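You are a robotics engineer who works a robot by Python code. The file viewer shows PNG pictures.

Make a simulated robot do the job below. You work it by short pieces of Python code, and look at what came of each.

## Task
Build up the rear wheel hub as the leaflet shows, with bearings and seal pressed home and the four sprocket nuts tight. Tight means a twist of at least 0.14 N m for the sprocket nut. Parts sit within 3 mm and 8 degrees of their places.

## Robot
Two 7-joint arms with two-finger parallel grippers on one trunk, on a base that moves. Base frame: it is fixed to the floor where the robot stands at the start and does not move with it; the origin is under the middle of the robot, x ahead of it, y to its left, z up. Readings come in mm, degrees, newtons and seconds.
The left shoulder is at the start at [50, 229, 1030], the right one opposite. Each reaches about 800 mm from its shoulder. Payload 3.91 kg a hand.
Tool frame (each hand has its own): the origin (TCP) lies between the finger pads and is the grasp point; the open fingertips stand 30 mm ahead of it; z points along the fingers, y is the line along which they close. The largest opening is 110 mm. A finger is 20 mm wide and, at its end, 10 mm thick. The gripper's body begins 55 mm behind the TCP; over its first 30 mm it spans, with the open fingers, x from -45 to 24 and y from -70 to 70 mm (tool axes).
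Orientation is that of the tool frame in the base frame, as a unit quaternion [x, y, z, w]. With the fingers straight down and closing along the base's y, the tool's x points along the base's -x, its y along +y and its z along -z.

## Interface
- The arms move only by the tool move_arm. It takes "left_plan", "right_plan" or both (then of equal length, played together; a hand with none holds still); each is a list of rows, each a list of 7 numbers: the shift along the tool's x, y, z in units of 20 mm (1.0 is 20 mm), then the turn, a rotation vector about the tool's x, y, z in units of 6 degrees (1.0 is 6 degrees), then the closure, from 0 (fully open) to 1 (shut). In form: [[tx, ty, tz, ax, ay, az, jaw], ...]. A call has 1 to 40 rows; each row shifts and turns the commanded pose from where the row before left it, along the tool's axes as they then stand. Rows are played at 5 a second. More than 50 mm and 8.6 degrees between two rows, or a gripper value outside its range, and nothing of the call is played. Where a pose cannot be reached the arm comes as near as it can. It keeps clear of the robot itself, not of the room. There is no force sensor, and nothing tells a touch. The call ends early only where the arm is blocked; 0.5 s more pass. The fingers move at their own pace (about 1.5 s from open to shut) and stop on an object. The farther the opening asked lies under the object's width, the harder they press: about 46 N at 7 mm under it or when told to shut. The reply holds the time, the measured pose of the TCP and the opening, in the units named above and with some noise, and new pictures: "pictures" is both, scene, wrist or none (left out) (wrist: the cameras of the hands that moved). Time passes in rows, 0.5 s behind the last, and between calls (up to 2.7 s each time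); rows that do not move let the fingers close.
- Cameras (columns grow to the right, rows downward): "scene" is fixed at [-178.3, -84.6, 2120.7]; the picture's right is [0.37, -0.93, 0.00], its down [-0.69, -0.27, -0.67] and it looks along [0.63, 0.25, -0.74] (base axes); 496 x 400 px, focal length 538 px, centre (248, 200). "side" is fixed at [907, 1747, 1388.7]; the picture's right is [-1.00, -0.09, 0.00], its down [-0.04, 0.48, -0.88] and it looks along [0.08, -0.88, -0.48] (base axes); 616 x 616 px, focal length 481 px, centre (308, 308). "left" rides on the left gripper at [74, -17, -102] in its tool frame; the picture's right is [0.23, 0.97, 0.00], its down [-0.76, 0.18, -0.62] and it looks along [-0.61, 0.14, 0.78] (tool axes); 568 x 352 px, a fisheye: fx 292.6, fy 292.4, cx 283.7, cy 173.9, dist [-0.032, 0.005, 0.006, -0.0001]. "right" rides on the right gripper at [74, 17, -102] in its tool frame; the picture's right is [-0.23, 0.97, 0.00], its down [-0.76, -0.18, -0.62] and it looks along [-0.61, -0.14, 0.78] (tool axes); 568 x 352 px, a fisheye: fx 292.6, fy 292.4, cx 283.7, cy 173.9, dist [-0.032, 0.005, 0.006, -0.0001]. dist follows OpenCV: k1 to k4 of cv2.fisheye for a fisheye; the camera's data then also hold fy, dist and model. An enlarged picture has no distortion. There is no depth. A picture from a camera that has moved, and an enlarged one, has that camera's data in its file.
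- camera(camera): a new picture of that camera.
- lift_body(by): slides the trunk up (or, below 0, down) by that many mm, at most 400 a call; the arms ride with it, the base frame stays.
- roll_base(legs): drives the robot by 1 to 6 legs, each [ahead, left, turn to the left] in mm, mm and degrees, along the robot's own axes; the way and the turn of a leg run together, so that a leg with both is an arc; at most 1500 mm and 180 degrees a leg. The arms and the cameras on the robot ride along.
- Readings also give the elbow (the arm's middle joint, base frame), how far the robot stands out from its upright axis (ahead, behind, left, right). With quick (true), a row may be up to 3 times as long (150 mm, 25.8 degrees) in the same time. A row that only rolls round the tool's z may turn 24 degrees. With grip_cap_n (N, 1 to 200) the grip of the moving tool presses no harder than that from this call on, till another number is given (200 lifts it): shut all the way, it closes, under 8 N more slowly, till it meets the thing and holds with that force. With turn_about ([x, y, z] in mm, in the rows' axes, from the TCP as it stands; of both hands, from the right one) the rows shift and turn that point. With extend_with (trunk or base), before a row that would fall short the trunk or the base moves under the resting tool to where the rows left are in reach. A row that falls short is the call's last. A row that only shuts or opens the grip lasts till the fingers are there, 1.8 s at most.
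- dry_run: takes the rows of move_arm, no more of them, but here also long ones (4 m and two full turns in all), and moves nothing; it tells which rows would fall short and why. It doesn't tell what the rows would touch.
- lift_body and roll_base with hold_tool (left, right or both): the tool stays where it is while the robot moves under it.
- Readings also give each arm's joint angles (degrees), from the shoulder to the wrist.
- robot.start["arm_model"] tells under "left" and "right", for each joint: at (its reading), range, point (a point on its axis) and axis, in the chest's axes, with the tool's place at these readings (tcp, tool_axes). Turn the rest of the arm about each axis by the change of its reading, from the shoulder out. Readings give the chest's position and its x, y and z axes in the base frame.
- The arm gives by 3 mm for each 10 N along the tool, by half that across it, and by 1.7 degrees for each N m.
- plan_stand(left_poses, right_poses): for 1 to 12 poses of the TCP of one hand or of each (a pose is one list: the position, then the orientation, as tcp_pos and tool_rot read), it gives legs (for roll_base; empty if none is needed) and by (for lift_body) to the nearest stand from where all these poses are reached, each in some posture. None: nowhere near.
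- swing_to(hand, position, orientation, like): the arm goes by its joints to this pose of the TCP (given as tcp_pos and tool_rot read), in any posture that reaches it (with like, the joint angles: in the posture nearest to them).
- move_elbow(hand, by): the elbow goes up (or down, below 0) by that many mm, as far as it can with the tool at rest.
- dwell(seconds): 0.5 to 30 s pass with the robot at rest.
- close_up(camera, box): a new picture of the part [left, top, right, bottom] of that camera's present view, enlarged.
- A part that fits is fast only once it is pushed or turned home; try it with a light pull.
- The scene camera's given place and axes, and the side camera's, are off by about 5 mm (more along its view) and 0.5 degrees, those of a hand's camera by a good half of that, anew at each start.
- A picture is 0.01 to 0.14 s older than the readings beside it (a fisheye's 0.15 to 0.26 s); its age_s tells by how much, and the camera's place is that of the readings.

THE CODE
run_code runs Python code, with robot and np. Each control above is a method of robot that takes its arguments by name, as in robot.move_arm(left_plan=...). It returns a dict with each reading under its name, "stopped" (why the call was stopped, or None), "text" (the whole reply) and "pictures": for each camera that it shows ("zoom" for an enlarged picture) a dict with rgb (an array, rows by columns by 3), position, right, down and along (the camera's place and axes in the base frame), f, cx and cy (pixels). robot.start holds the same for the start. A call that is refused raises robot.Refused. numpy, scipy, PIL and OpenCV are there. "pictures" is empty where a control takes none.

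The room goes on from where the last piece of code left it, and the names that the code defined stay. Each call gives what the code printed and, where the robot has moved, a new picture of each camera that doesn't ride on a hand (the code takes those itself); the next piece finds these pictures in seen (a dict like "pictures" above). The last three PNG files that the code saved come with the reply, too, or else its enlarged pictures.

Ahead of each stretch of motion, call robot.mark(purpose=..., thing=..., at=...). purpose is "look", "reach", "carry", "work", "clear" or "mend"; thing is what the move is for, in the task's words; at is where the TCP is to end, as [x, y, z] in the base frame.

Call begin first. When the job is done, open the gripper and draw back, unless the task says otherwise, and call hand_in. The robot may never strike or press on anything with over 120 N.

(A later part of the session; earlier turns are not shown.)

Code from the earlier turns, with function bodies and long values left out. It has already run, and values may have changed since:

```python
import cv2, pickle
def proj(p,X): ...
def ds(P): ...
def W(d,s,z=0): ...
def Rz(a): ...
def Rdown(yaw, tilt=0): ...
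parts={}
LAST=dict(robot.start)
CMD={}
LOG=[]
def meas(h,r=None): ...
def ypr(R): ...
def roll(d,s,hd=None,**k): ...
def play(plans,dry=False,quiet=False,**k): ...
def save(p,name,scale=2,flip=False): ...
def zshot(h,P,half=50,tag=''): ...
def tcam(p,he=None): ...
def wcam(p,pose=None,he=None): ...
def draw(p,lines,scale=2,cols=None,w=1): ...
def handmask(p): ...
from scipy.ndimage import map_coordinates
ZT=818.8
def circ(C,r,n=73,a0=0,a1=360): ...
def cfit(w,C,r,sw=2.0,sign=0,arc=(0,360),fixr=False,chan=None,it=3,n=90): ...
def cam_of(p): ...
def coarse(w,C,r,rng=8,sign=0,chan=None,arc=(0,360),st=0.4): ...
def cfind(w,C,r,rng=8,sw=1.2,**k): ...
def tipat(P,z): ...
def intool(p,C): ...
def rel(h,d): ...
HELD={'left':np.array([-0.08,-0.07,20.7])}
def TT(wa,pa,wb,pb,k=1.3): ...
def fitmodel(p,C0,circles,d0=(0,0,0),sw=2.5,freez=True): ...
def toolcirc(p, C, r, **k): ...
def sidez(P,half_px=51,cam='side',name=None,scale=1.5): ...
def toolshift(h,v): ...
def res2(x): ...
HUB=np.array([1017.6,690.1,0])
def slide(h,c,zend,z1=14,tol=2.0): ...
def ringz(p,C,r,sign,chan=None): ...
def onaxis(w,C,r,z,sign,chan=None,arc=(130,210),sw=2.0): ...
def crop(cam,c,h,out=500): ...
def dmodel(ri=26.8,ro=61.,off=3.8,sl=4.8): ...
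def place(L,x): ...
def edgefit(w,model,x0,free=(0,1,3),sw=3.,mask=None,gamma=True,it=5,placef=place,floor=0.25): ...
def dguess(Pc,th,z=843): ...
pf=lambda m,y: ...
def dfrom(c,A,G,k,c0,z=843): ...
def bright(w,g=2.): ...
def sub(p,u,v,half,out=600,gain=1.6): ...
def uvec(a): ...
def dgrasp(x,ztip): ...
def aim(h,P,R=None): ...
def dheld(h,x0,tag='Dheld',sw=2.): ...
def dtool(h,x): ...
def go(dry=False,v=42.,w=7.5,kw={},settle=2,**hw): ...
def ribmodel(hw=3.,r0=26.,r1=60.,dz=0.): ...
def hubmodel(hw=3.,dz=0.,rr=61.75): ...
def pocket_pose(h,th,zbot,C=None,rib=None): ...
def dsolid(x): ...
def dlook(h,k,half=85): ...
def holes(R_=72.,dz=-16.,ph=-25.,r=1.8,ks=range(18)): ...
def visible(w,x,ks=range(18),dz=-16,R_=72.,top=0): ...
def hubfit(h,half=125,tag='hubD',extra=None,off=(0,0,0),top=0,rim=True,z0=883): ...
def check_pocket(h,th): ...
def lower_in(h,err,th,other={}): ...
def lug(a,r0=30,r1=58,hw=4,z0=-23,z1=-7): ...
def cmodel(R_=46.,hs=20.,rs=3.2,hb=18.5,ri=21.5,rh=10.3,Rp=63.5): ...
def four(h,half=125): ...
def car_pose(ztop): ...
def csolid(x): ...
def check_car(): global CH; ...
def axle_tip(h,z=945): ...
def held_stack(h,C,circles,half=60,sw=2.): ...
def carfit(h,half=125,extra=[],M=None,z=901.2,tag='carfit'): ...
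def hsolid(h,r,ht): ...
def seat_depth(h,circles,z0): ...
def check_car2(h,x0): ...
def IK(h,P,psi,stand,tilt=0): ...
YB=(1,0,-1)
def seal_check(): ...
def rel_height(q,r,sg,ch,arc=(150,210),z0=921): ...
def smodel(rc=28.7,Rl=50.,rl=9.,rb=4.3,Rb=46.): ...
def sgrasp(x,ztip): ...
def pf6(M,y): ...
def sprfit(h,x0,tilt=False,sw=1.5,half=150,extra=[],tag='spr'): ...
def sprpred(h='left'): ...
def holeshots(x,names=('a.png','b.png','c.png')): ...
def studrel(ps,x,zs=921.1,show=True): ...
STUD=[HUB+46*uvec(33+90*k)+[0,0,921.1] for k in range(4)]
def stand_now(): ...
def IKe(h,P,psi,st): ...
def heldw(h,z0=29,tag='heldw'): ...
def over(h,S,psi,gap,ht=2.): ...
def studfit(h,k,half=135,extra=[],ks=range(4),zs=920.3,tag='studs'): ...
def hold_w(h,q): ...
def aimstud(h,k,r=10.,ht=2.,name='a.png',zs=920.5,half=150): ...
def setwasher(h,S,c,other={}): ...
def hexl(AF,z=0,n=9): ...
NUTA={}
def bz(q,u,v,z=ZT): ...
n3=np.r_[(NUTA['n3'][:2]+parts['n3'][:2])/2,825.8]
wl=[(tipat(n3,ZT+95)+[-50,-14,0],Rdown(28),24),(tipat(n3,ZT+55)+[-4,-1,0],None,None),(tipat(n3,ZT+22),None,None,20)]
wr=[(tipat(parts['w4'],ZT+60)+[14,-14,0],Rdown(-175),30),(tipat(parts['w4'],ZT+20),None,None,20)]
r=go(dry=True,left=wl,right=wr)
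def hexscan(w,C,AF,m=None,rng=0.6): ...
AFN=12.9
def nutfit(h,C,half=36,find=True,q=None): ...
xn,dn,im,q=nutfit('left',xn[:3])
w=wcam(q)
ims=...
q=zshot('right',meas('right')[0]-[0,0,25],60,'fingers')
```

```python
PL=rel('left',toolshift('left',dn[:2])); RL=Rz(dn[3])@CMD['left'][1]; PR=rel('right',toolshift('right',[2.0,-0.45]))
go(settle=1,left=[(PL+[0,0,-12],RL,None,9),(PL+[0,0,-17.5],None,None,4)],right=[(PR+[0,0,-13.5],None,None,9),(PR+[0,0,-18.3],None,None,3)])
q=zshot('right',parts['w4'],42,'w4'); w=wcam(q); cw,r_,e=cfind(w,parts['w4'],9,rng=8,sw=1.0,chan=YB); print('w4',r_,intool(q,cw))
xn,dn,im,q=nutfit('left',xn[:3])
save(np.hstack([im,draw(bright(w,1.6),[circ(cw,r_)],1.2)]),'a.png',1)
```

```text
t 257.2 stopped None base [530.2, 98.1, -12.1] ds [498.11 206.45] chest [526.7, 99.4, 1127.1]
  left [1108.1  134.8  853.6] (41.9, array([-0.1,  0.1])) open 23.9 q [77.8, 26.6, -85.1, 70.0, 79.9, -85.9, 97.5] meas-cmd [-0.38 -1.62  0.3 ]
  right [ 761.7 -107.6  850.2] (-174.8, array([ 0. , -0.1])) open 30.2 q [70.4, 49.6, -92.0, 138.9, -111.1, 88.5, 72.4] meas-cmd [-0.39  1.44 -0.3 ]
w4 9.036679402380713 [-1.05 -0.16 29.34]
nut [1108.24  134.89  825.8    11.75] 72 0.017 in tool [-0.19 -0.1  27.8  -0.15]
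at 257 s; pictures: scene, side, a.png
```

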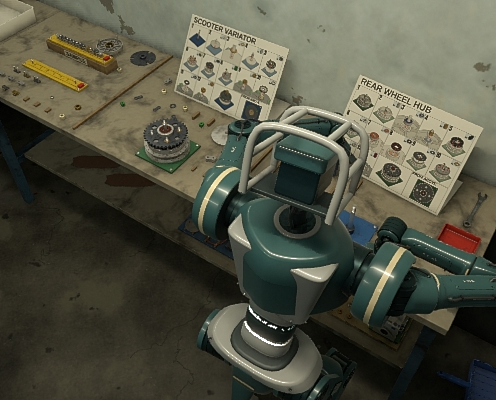

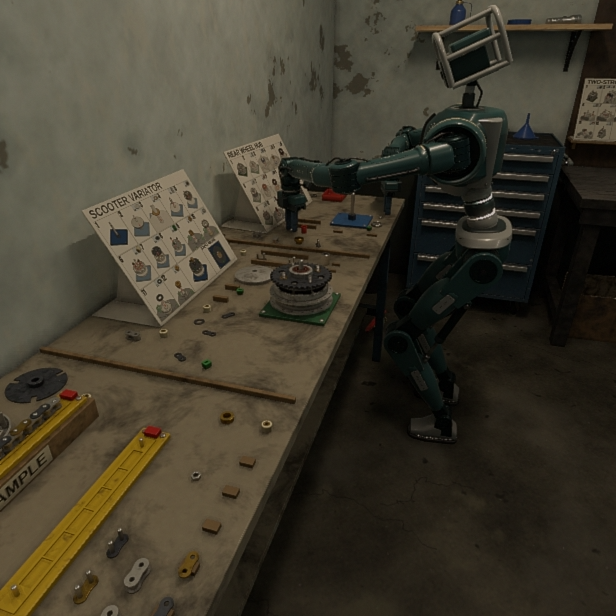

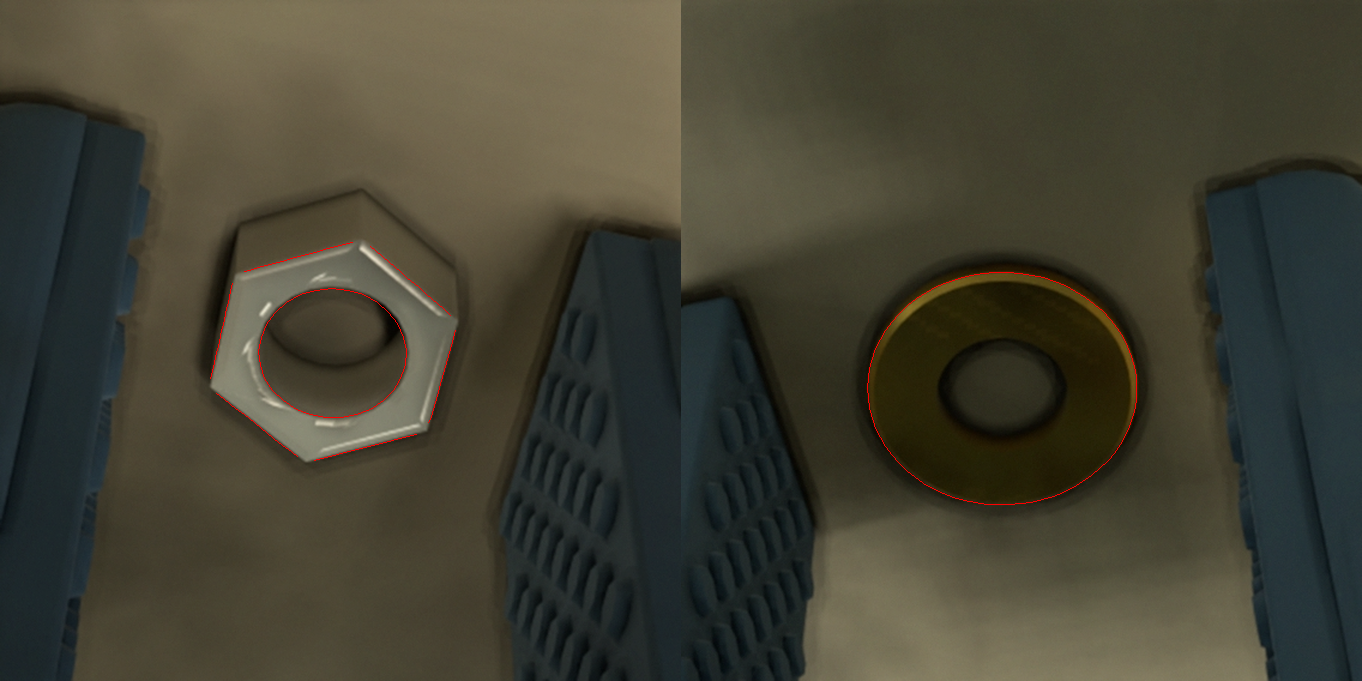

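```python
PL=rel('left',[0,0,-1.3]); RL=CMD['left'][1]; PR,RR=CMD['right']
play({'left':[(PL,RL,1.0)]*6,'right':[(PR,RR,1.0)]*6})
xn,dn,im0,q=nutfit('left',np.r_[xn[:2],825.3],find=False); print(cfit(wcam(q),xn[:3],4.3,sw=0.4)); HELD['left']=dn[:3].copy()
assert 10<LAST['left_opening']<13.5 and 15<LAST['right_opening']<19
robot.mark(purpose='carry',thing='washer and nut',at=list(map(float,tipat(STUD[1],908))))
# carrying poses, given in the base's own frame so that they end well at the hub
def ride(P,frm,to):
    return W(to[0],to[1],0)*[1,1,0]+Rz(to[2]-frm[2])@(np.array(P,float)-W(frm[0],frm[1],0)*[1,1,0])
now=(*ds(LAST['robot x, y, heading']),LAST['robot x, y, heading'][2]); nxt=(520,990,-30)
TL=ride([1130,880,1005],nxt,now); TR=ride([975,590,1005],nxt,now); print(TL,ds(TL),TR,ds(TR))
wl=[(PL+[0,0,10],None,None,7),(PL+[-12,3,60],None,None,30),(TL,Rdown(45),None)]
wr=[(PR+[0,0,10],None,None,7),(PR+[12,-6,70],Rdown(-187),None,30),(TR,Rdown(-217),None)]
r=go(dry=True,left=wl,right=wr)
if 'every row is in reach' in r['text']:
    go(left=wl,right=wr)
    o=heldw('right'); print(o[:4])
    P,R=meas('left'); xn,dn,im,q=nutfit('left',P+R@HELD['left'],find=False); print(cfit(wcam(q),xn[:3],4.3,sw=0.4))
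    save(np.hstack([im,o[4]]),'a.png',1)
```

```text
t 258.5 stopped None base [530.2, 98.1, -12.1] ds [498.11 206.45] chest [526.7, 99.4, 1127.0]
  left [1107.   135.1  850.6] (41.9, array([-0. ,  0.1])) open 12.1 q [77.6, 26.6, -85.1, 70.1, 79.8, -85.7, 97.5] meas-cmd [-1.48 -1.32 -1.4 ]
  right [ 761.7 -107.7  850.2] (-174.8, array([ 0. , -0.1])) open 16.9 q [70.4, 49.6, -92.0, 138.9, -111.1, 88.5, 72.4] meas-cmd [-0.39  1.34 -0.3 ]
nut [1108.51  135.87  825.3    14.21] 23 0.039 in tool [-1.62 -0.49 25.3   2.31]
(array([1108.05,  135.98,  825.3 ]), np.float64(4.371354106182924), 0.013077887052445725)
[ 919.    244.83 1005.  ] [847.79 430.99] [ 860.64  -78.78 1005.  ] [858.16 102.33]
every row is in reach
t 261.2 stopped None base [530.2, 98.1, -12.1] ds [498.11 206.45] chest [527.4, 98.3, 1129.4]
  left [ 919.6  245.2 1005.6] (45.0, array([-0.1, -0.1])) open 12.1 q [88.8, 60.3, -74.5, 126.7, 98.4, -101.8, 124.5] meas-cmd [0.6  0.37 0.6 ]
  right [ 861.2  -78.3 1003.5] (143.1, array([0.1, 0.1])) open 16.9 q [89.9, 35.6, -77.1, 119.2, -83.8, 101.0, 108.9] meas-cmd [ 0.56  0.48 -1.5 ]
(array([-0.96, -0.17, 29.  ]), np.float64(4.401085144768744), np.float64(8.658615583407617), (0.006216395825922927, 0.04122069607950607))
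nut [921.14 245.95 980.3   14.2 ] 20 0.016 in tool [-1.69 -0.53 25.3  -0.8 ]
(array([920.85, 245.82, 980.3 ]), np.float64(4.648684897208784), 0.1847454031262088)
at 261 s; pictures: scene, side, a.png
```

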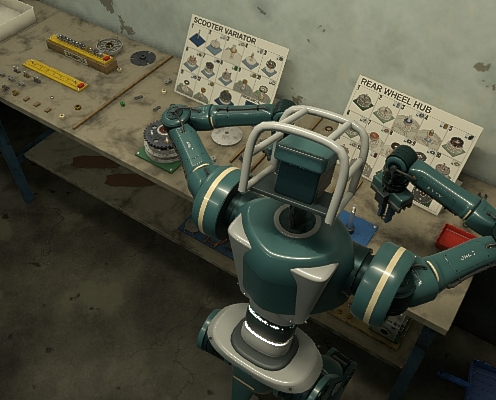

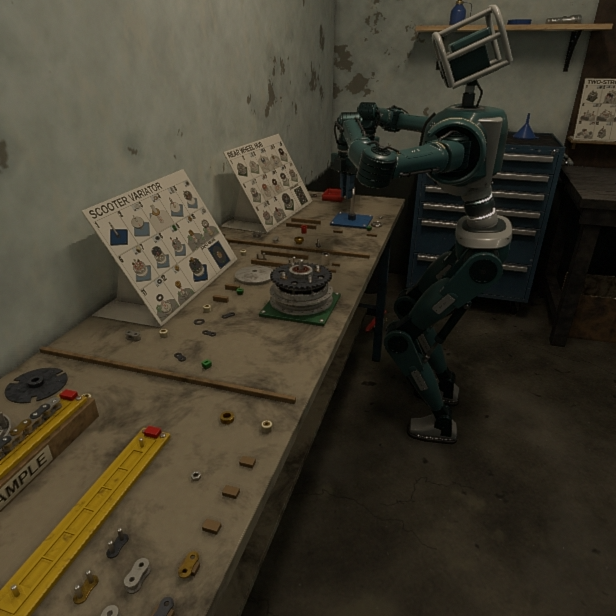

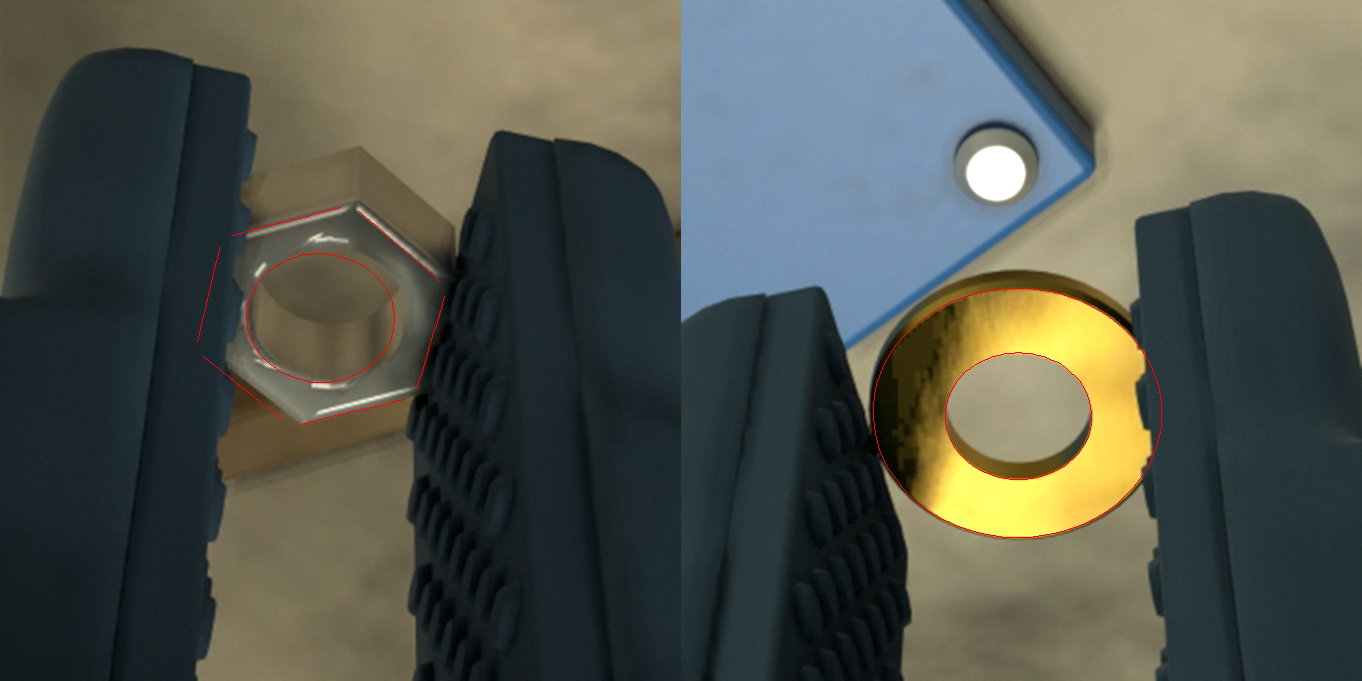

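```python
HELD['right']=np.array([-0.96,-0.17,29.1])
roll(520,990,-30)
Pt=over('right',STUD[1],-237,5)
PR=CMD['right'][0]; print(ds(PR),PR,Pt)
wr=[(Pt+[-22,-50,30],Rdown(-237),None,30),(Pt+[-3,-6,10],None,None,25),(Pt,None,None,8)]
r=go(dry=True,right=wr)
if 'every row is in reach' in r['text']:
    go(right=wr)
    S,xp=aimstud('right',1)
    q=zshot('right',S,30,'stud'); c=hold_w('right',q); print('stud',S,'shift',S-c)
    save(draw(bright(wcam(q),1.3),[circ(S,3),circ(c,4.38)],1.6),'b.png',1)
```

```text
t 268.6 stopped None base [719.2, 859.8, -30.3] ds [524.2  990.82] chest [715.1, 862.9, 1130.0]
  left [1133.   877.3 1004.8] (26.8, array([-0.1, -0.1])) open 12.1 q [88.8, 60.2, -74.5, 126.7, 98.4, -101.7, 124.5] meas-cmd [0. 0. 0.]
  right [ 976.9  588.3 1003.5] (125.0, array([0.2, 0. ])) open 16.9 q [89.8, 35.6, -77.1, 119.2, -83.8, 101.0, 108.9] meas-cmd [0. 0. 0.]
[832.83 778.99] [ 976.9  588.3 1003.5] [992.93 727.78 957.2 ]
every row is in reach
t 270.6 stopped None base [719.2, 859.8, -30.3] ds [524.2  990.82] chest [715.1, 862.8, 1130.0]
  right [991.4 728.8 957.6] (122.9, array([-0.1,  0.3])) open 16.9 q [87.1, 11.3, -84.1, 115.0, -90.2, 95.7, 130.2] meas-cmd [-1.53  1.02  0.4 ]
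pattern [1017.35  690.41  922.13   33.26] 202 0.095
washer [-0.96 -0.14 29.1 ] 0.015 [-0.83 -0.27 29.1 ] 0.019
stud [992.12 728.87 922.13] shift [ 1.17 -0.97 -6.38]
at 271 s; pictures: scene, side, a.png, b.png
```

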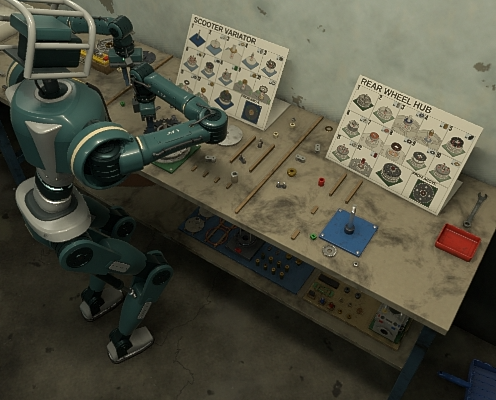

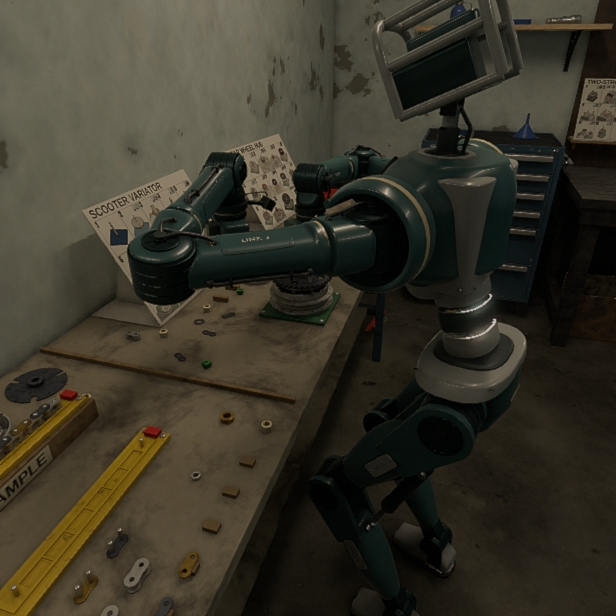

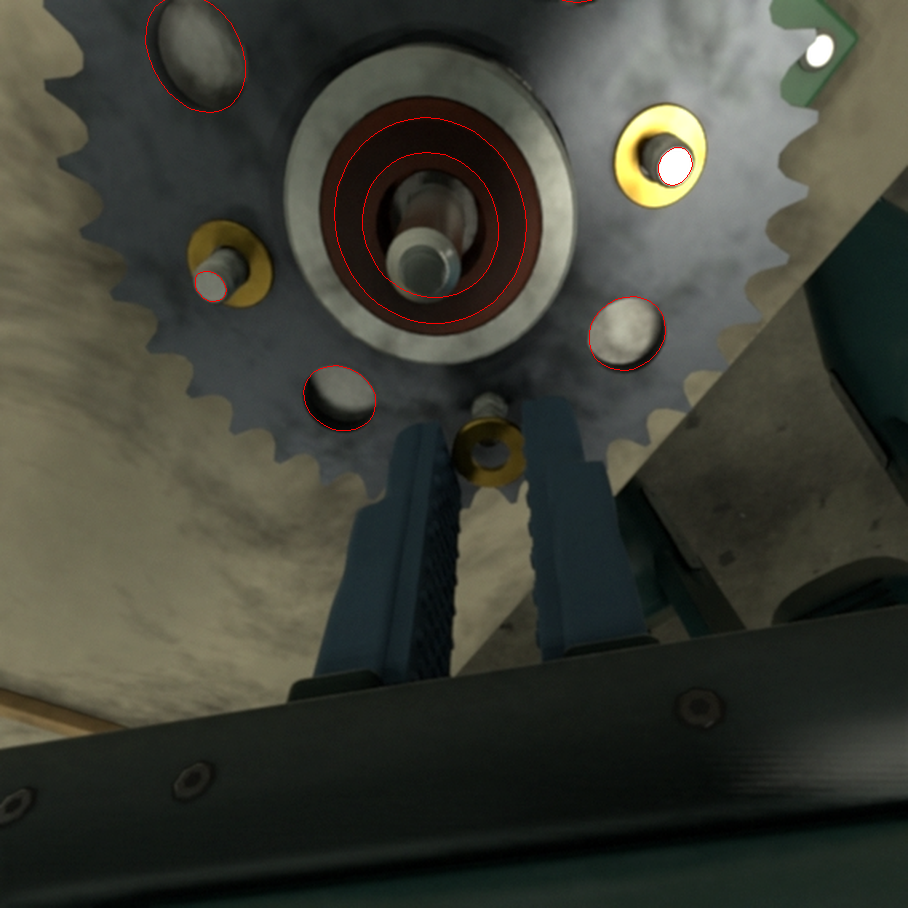

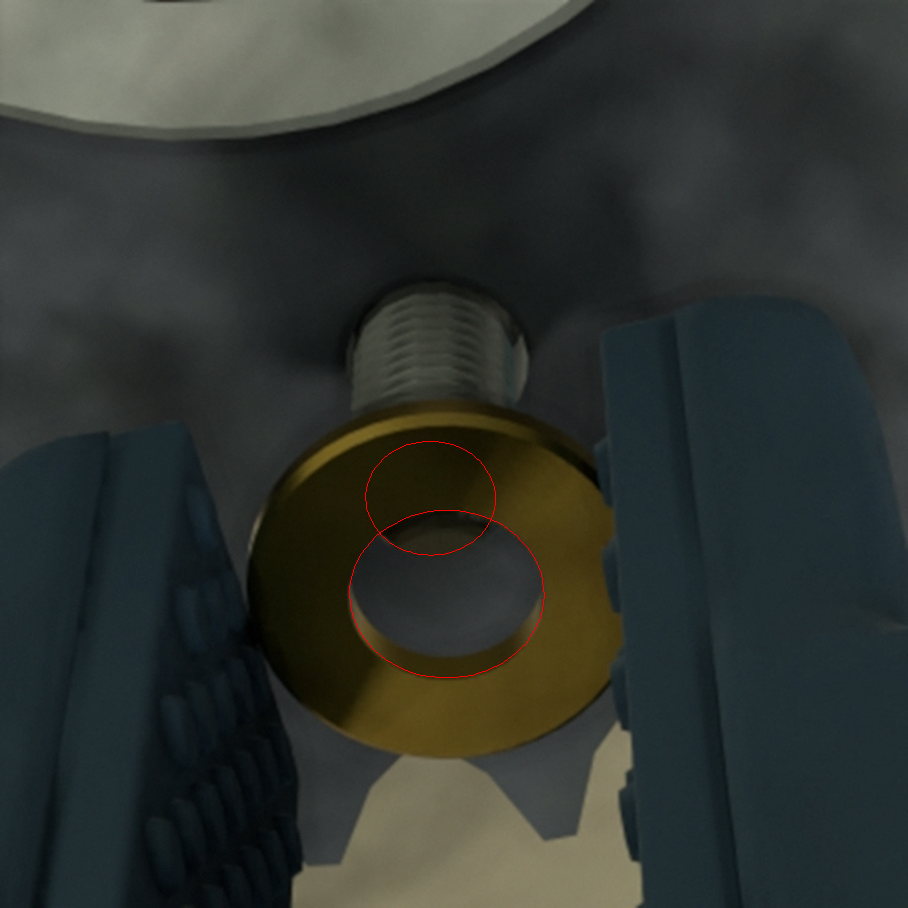

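```python
setwasher('right',S,c)
def fmask(q,gap=0.3):
    t=tcam(q); m=np.zeros(q['rgb'].shape[:2],np.uint8); op=q['opening']
    from itertools import product
    for s in(-1,1):
        pts=np.array(list(product((-11,11),(s*(op/2-gap),s*(op/2+11)),(-40,31.3))),float)
        cv2.fillConvexPoly(m,cv2.convexHull(proj(t,pts).astype(np.int32)),1)
    return m
def heldnut(h,z=None,half=26,a0=0,freez=False,q=None,C0=None):
    P,R=meas(h); H=np.array(HELD[h] if C0 is None else C0,float)
    if z: H[2]=z
    C=P+R@H; q=q or zshot(h,C,half,'heldnut'); w=wcam(q); m=fmask(q); a=ypr(R)[0]+90+a0
    M=hexl(AFN,n=20); M=[M[i] for i in(0,1,3,4)]
    x=np.r_[C,a]
    x,n,e=edgefit(w,M+[circ([0,0,0],4.31,40)],x,free=(0,1,3),sw=0.8,mask=m,floor=0.1)
    if freez: x,n,e=edgefit(w,M+[circ([0,0,0],4.31,40)],x,free=(0,1,2,3),sw=0.3,mask=m,floor=0.1)
    d=dtool(h,x); d[3]=(d[3]-90+30)%60-30; print('held nut',d,n,e)
    return x,d,draw(bright(w,1.5),place(M+[circ([0,0,0],4.31,40)]+hexl(AFN,z=-6.5),x),1.2,cols=[(255,0,0)]*5+[(0,255,0)]*6)
xh,dh,im=heldnut('left',C0=[-1.3,0,25.3]); xh2,dh2,im2=heldnut('left',C0=dh[:3],freez=True); save(np.hstack([im,im2]),'a.png',1)
```

```text
t 272.1 stopped None base [719.2, 859.8, -30.3] ds [524.2  990.82] chest [715.1, 862.8, 1130.0]
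  right [994.3 727.7 938.9] (122.9, array([-0.1,  0.3])) open 16.9 q [85.5, 11.4, -86.1, 114.8, -92.6, 94.3, 129.8] meas-cmd [0.21 0.89 0.18]
washer [-0.97 -0.21 29.1 ] 0.029 [-0.81 -0.2  29.1 ] 0.025
held nut [-1.32 -0.04 25.3  -1.45] 81 0.032
held nut [-0.69 -0.15 24.23 -0.36] 84 0.016
at 272 s; pictures: scene, side, b.png, a.png
```

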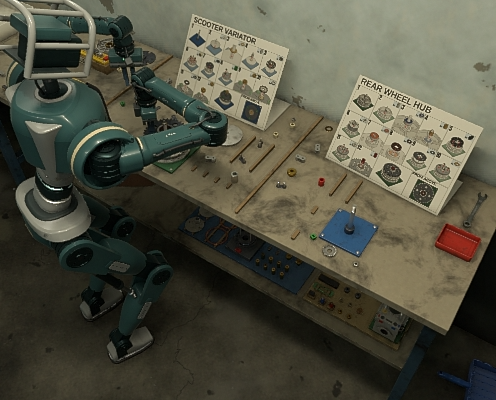

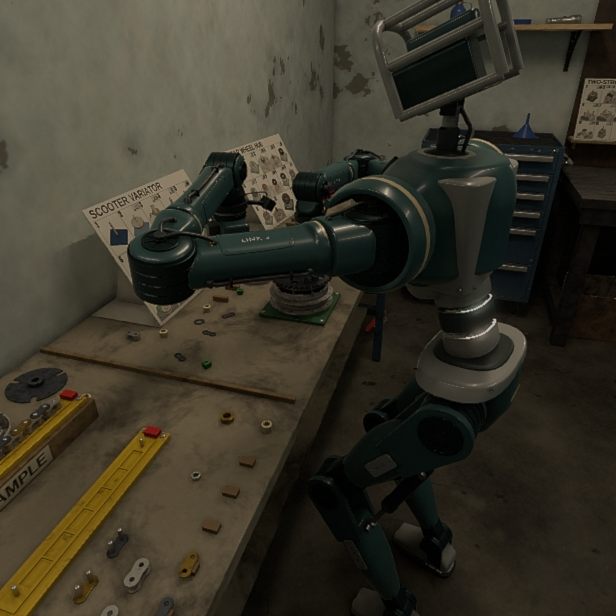

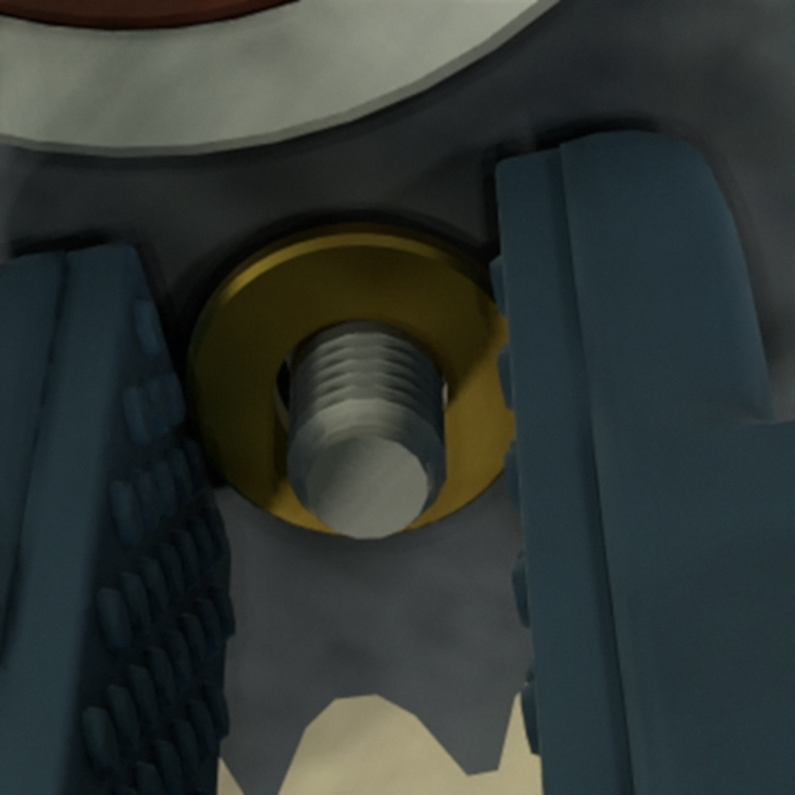

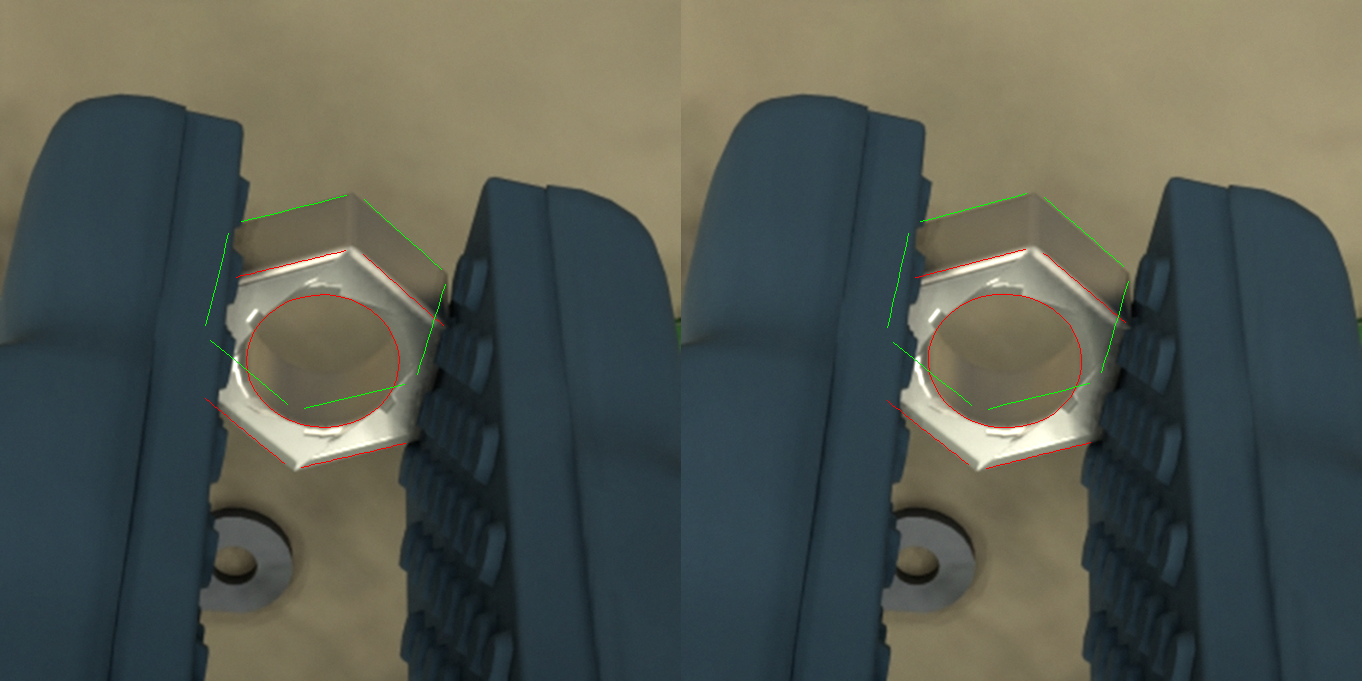

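```python
HELD['left']=np.array([-1.15,-0.07,25.0])
robot.mark(purpose='clear',thing='washer',at=[928,500,1000])
PR,RR=CMD['right']
go(settle=0,right=[(PR+[0,0,0.3],None,25,0.15),(PR+[0,0,22],None,None,14),(PR+[-16,-22,52],None,None,25)])
robot.mark(purpose='carry',thing='sprocket nut',at=list(map(float,tipat(STUD[0],911))))
Pt=over('left',STUD[0],33,4.5,ht=6.5); PL=CMD['left'][0]
wr=[(PR+[-45,-120,62],Rdown(-220),None),(np.array([928,500,1000.]),Rdown(-205),None)]
wl=[(PL+[-6,-14,-1],None,None,8),(Pt+[20,42,26],Rdown(33),None,30),(Pt+[3,6,9],None,None,25),(Pt,None,None,8)]
r=go(dry=True,left=wl,right=wr)
if 'every row is in reach' in r['text']:
    go(left=wl,right=wr)
    S,xp=aimstud('left',0,r=8.5,ht=6.5)
    xh,dh,im=heldnut('left'); print('stud',S,'shift',S-xh[:3]); save(im,'b.png',1.2)
    q=zshot('right',S+[0,0,3],30,'byright'); save(draw(bright(wcam(q),1.6),[circ(S,3)]+place(hexl(AFN),xh),1.6),'c.png',1)
```

```text
t 274.2 stopped None base [719.2, 859.8, -30.3] ds [524.2  990.82] chest [715.0, 862.8, 1130.0]
  right [976.4 706.4 990.2] (122.9, array([0.1, 0.5])) open 24.9 q [90.0, 16.1, -79.8, 118.9, -85.0, 98.6, 129.9] meas-cmd [-1.69  1.59 -0.52]
every row is in reach
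t 277.0 stopped None base [719.2, 859.8, -30.3] ds [524.2  990.82] chest [714.5, 861.2, 1131.6]
  left [1055.3  714.5  956.9] (32.8, array([0.1, 0. ])) open 12.1 q [86.5, 25.3, -83.7, 114.0, 88.9, -95.7, 151.7] meas-cmd [ 0.12 -0.09 -0.2 ]
  right [926.3 500.7 997.4] (155.0, array([-0.3,  0.1])) open 24.9 q [88.8, 55.1, -77.1, 124.0, -83.6, 100.4, 64.0] meas-cmd [-1.7  0.7 -2.6]
pattern [1019.12  689.58  920.47   33.07] 195 0.092
held nut [-1.16 -0.08 25.   -1.2 ] 82 0.035
stud [1057.66  714.68  920.47] shift [  1.3   -0.39 -11.44]
at 277 s; pictures: scene, side, a.png, b.png, c.png
```

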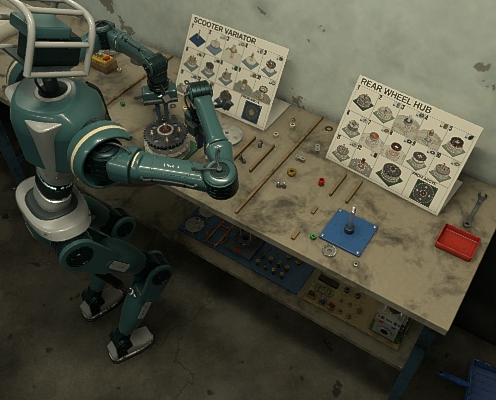

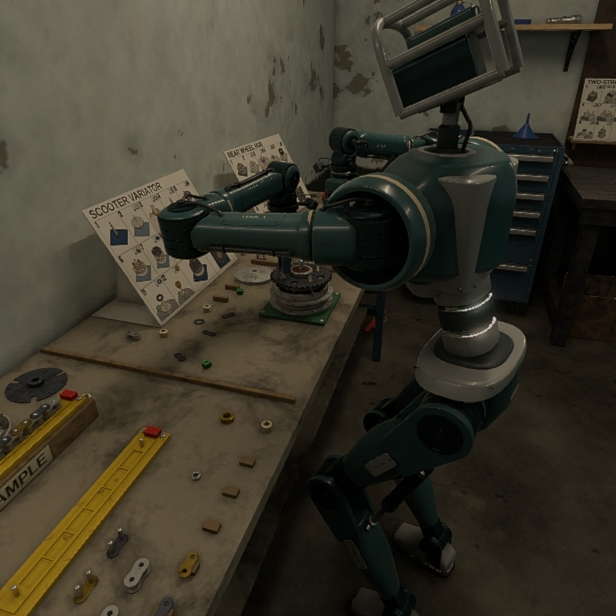

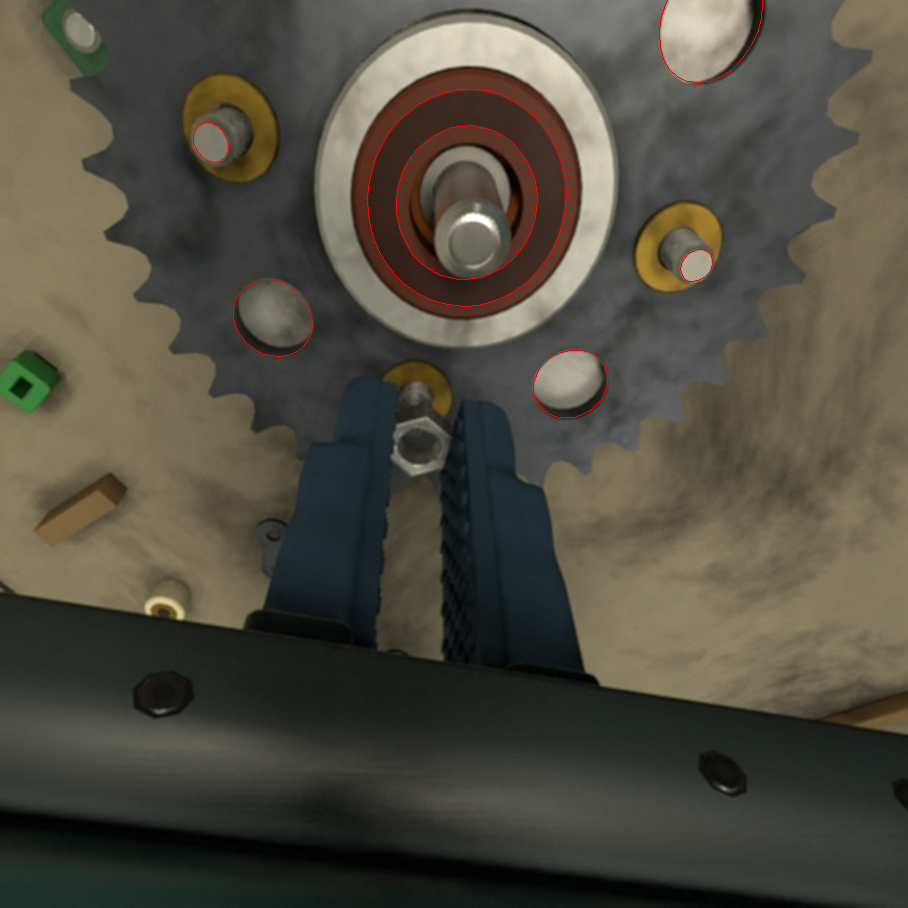

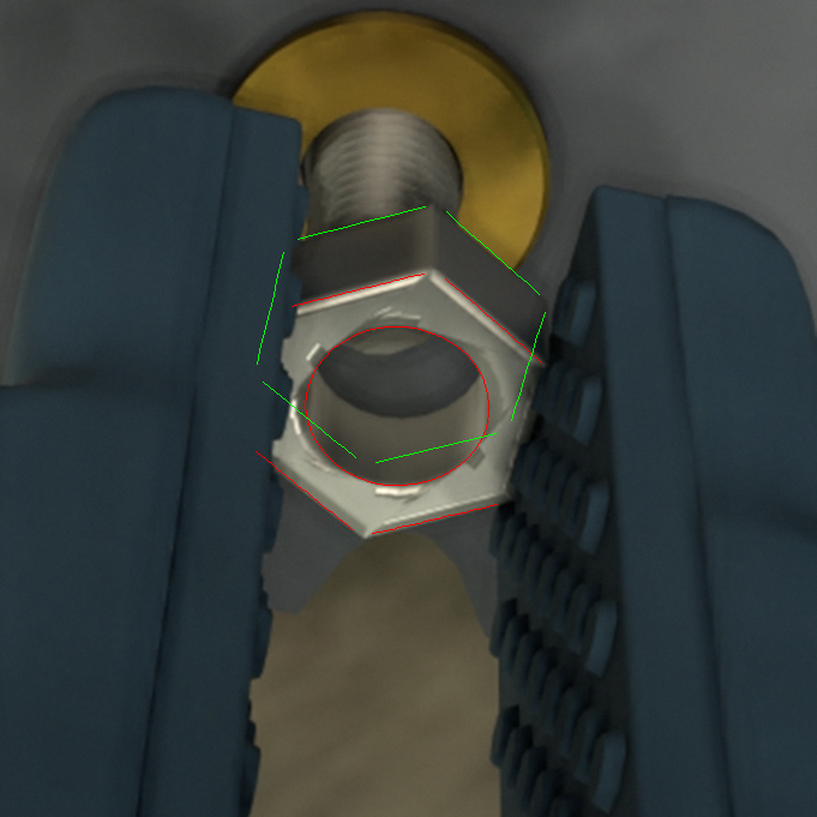

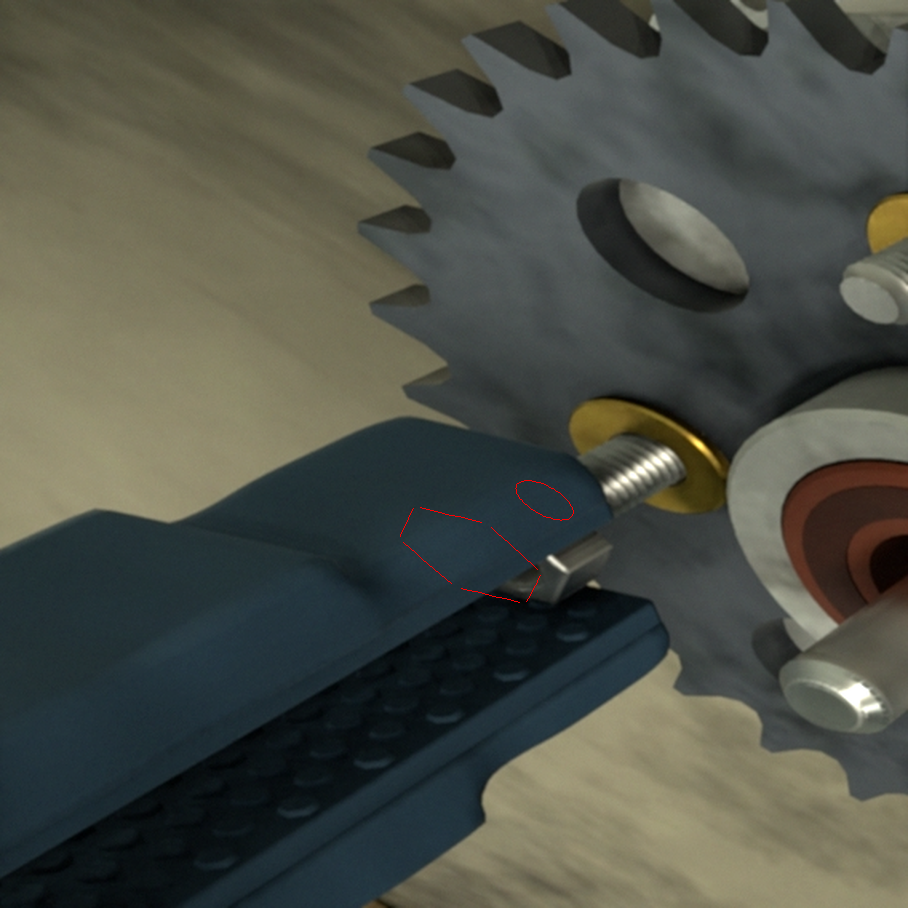

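```python
d=S-xh[:3]; P=rel('left',[d[0],d[1],0]); Z0=(P[2],xh[2]-S[2])
go(left=[(P+[0,0,-3],None,None,2.5),(P+[0,0,-10.5],None,None,2.5)])
def nutstate(h,k,a0=0):
    S,xp=aimstud(h,k,r=8.5,ht=6.5); xh,dh,im=heldnut(h,a0=a0); print('stud-nut',S-xh[:3],'stud in tool',intool({'tcp':meas(h)},S)); save(im,'b.png',1.2); return S,xh,dh
S,xh,dh=nutstate('left',0)
q=zshot('right',S+[0,0,3],30,'byright'); save(bright(wcam(q),1.6),'c.png',1.6)
```

```text
t 278.4 stopped None base [719.2, 859.8, -30.3] ds [524.2  990.82] chest [714.3, 861.3, 1131.5]
  left [1055.9  715.8  947.2] (32.8, array([ 0.1, -0.1])) open 12.1 q [85.5, 25.5, -84.4, 113.8, 87.6, -94.9, 151.3] meas-cmd [-0.58  1.6   0.6 ]
pattern [1018.32  691.06  921.22   33.1 ] 191 0.09
held nut [-0.97 -0.08 25.   -1.4 ] 84 0.035
stud-nut [ 0.03 -0.04 -0.99] stud in tool [-0.97 -0.13 25.99]
at 278 s; pictures: scene, side, a.png, b.png, c.png
```

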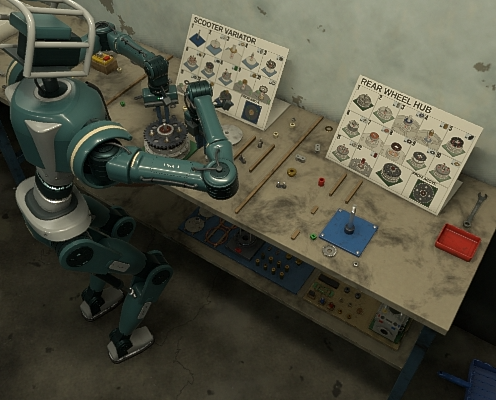

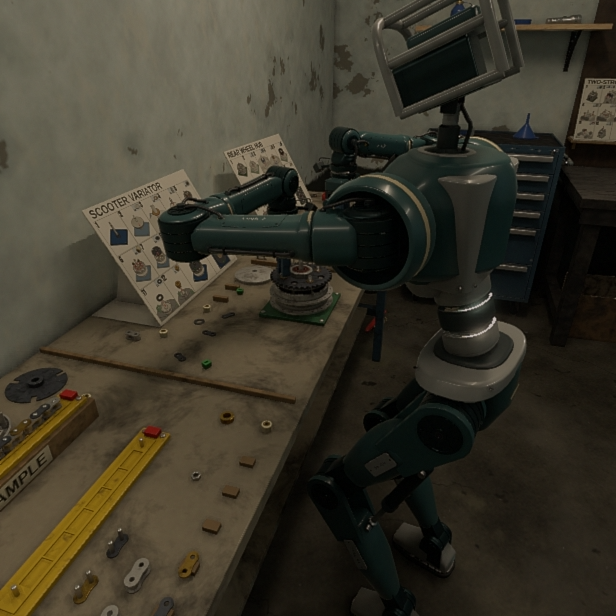

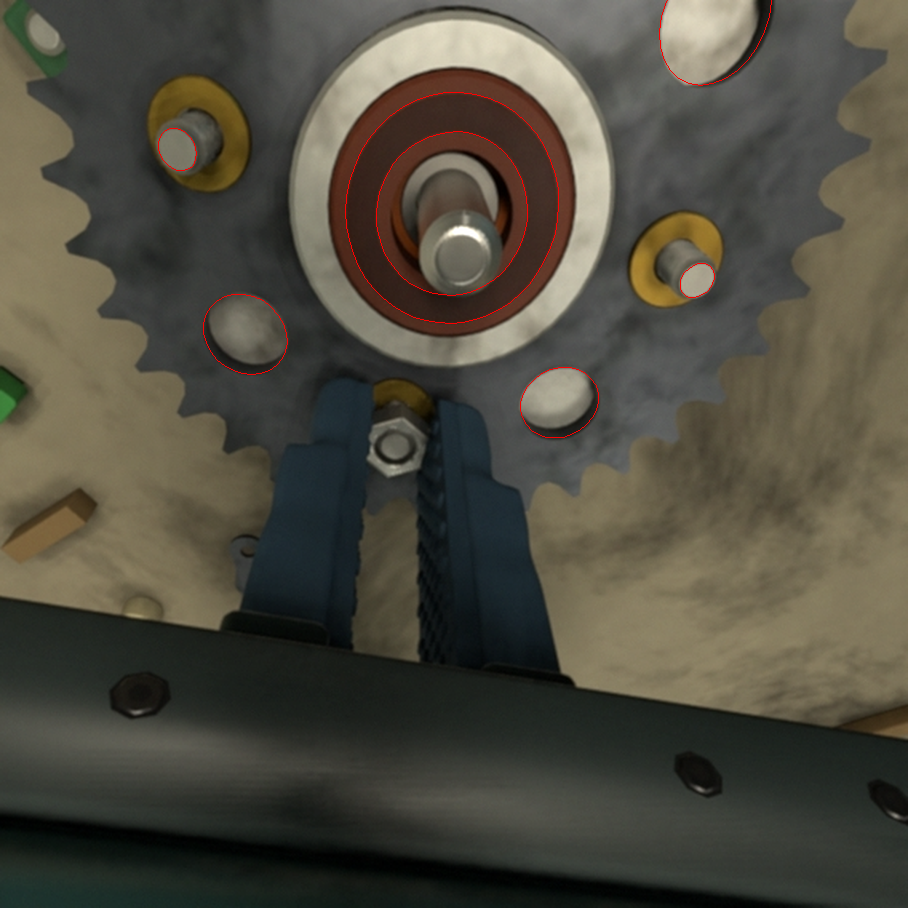

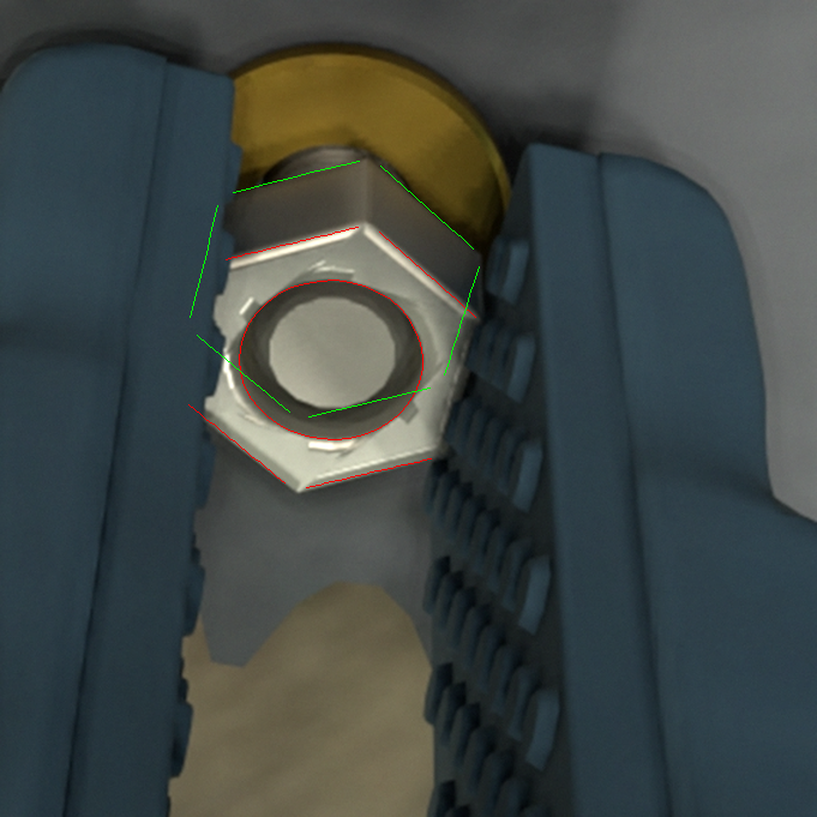

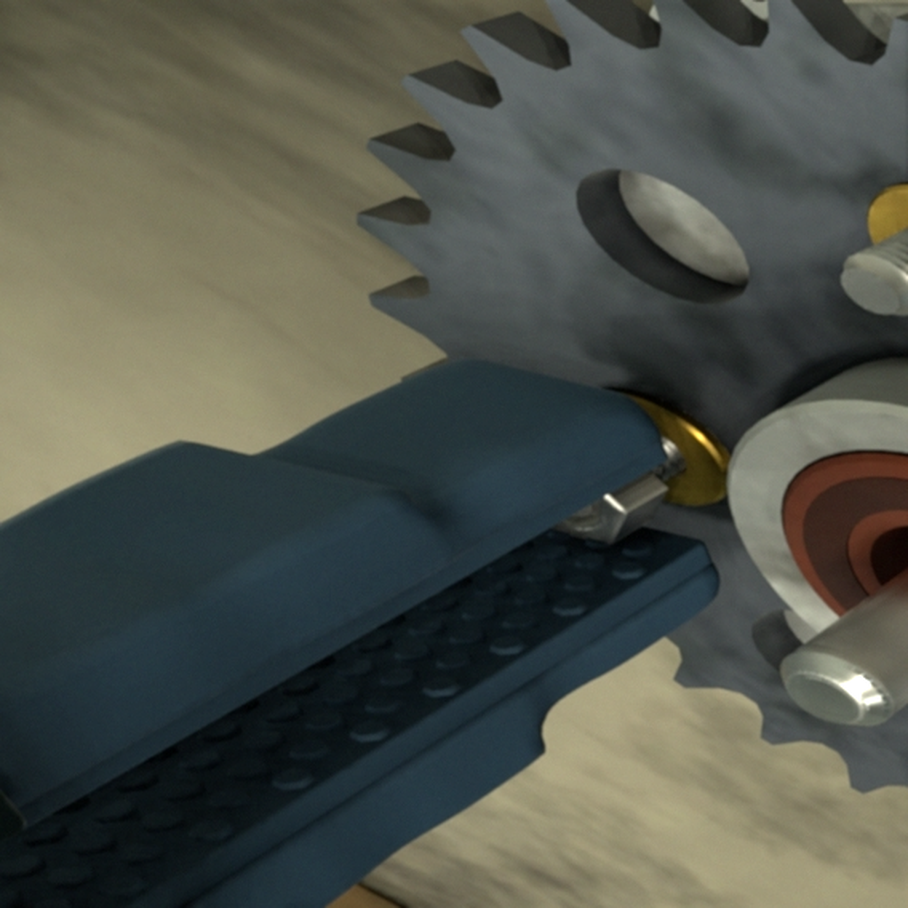

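```python
go(left=[(rel('left',[0,0,-7.0]),None,None,2.5)])
S,xh,dh=nutstate('left',0)
q=zshot('right',S+[0,0,3],30,'byright'); save(bright(wcam(q),1.6),'c.png',1.6); print(LAST['text'])
```

```text
t 279.7 stopped None base [719.2, 859.9, -30.3] ds [524.18 990.91] chest [714.6, 862.1, 1131.9]
  left [1056.5  714.   946.7] (32.8, array([ 0.2, -0.3])) open 12.1 q [85.3, 25.4, -84.5, 113.8, 87.2, -94.8, 151.3] meas-cmd [ 0.02 -0.2   7.1 ]
pattern [1019.08  689.24  922.09   33.14] 190 0.082
held nut [-0.94 -0.09 25.   -1.1 ] 84 0.031
stud-nut [0.17 0.08 0.39] stud in tool [-1.13 -0.12 24.61]
t: 279.7
left_tcp_pos: [1056.5, 714.0, 946.7]
left_tool_rot: [-0.282, 0.959, -0.003, 0.001]
left_opening: 12.1
left_joint angles: [85.3, 25.4, -84.5, 113.8, 87.2, -94.8, 151.3]
left_elbow: [1179.9, 986.8, 1109.3]
right_tcp_pos: [925.4, 501.5, 998.0]
right_tool_rot: [0.976, -0.216, -0.002, 0.001]
right_opening: 24.9
right_joint angles: [88.8, 55.0, -77.1, 124.0, -83.6, 100.4, 64.1]
right_elbow: [686.5, 329.8, 1131.6]
left joints allow a turn about the tool's z of: [320.0, -20.0]
trunk travel left (down, up): [-349.0, 154.0]
robot x, y, heading: [719.2, 859.9, -30.3]
stands out: [466.0, 295.0, 401.0, 535.0]
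chest position: [714.6, 862.1, 1131.9]
chest axes: [[0.8622, -0.5066, 0.0009], [0.5066, 0.8622, -0.0001], [-0.0008, 0.0005, 1.0]]
at 280 s; pictures: scene, side, a.png, b.png, c.png
```

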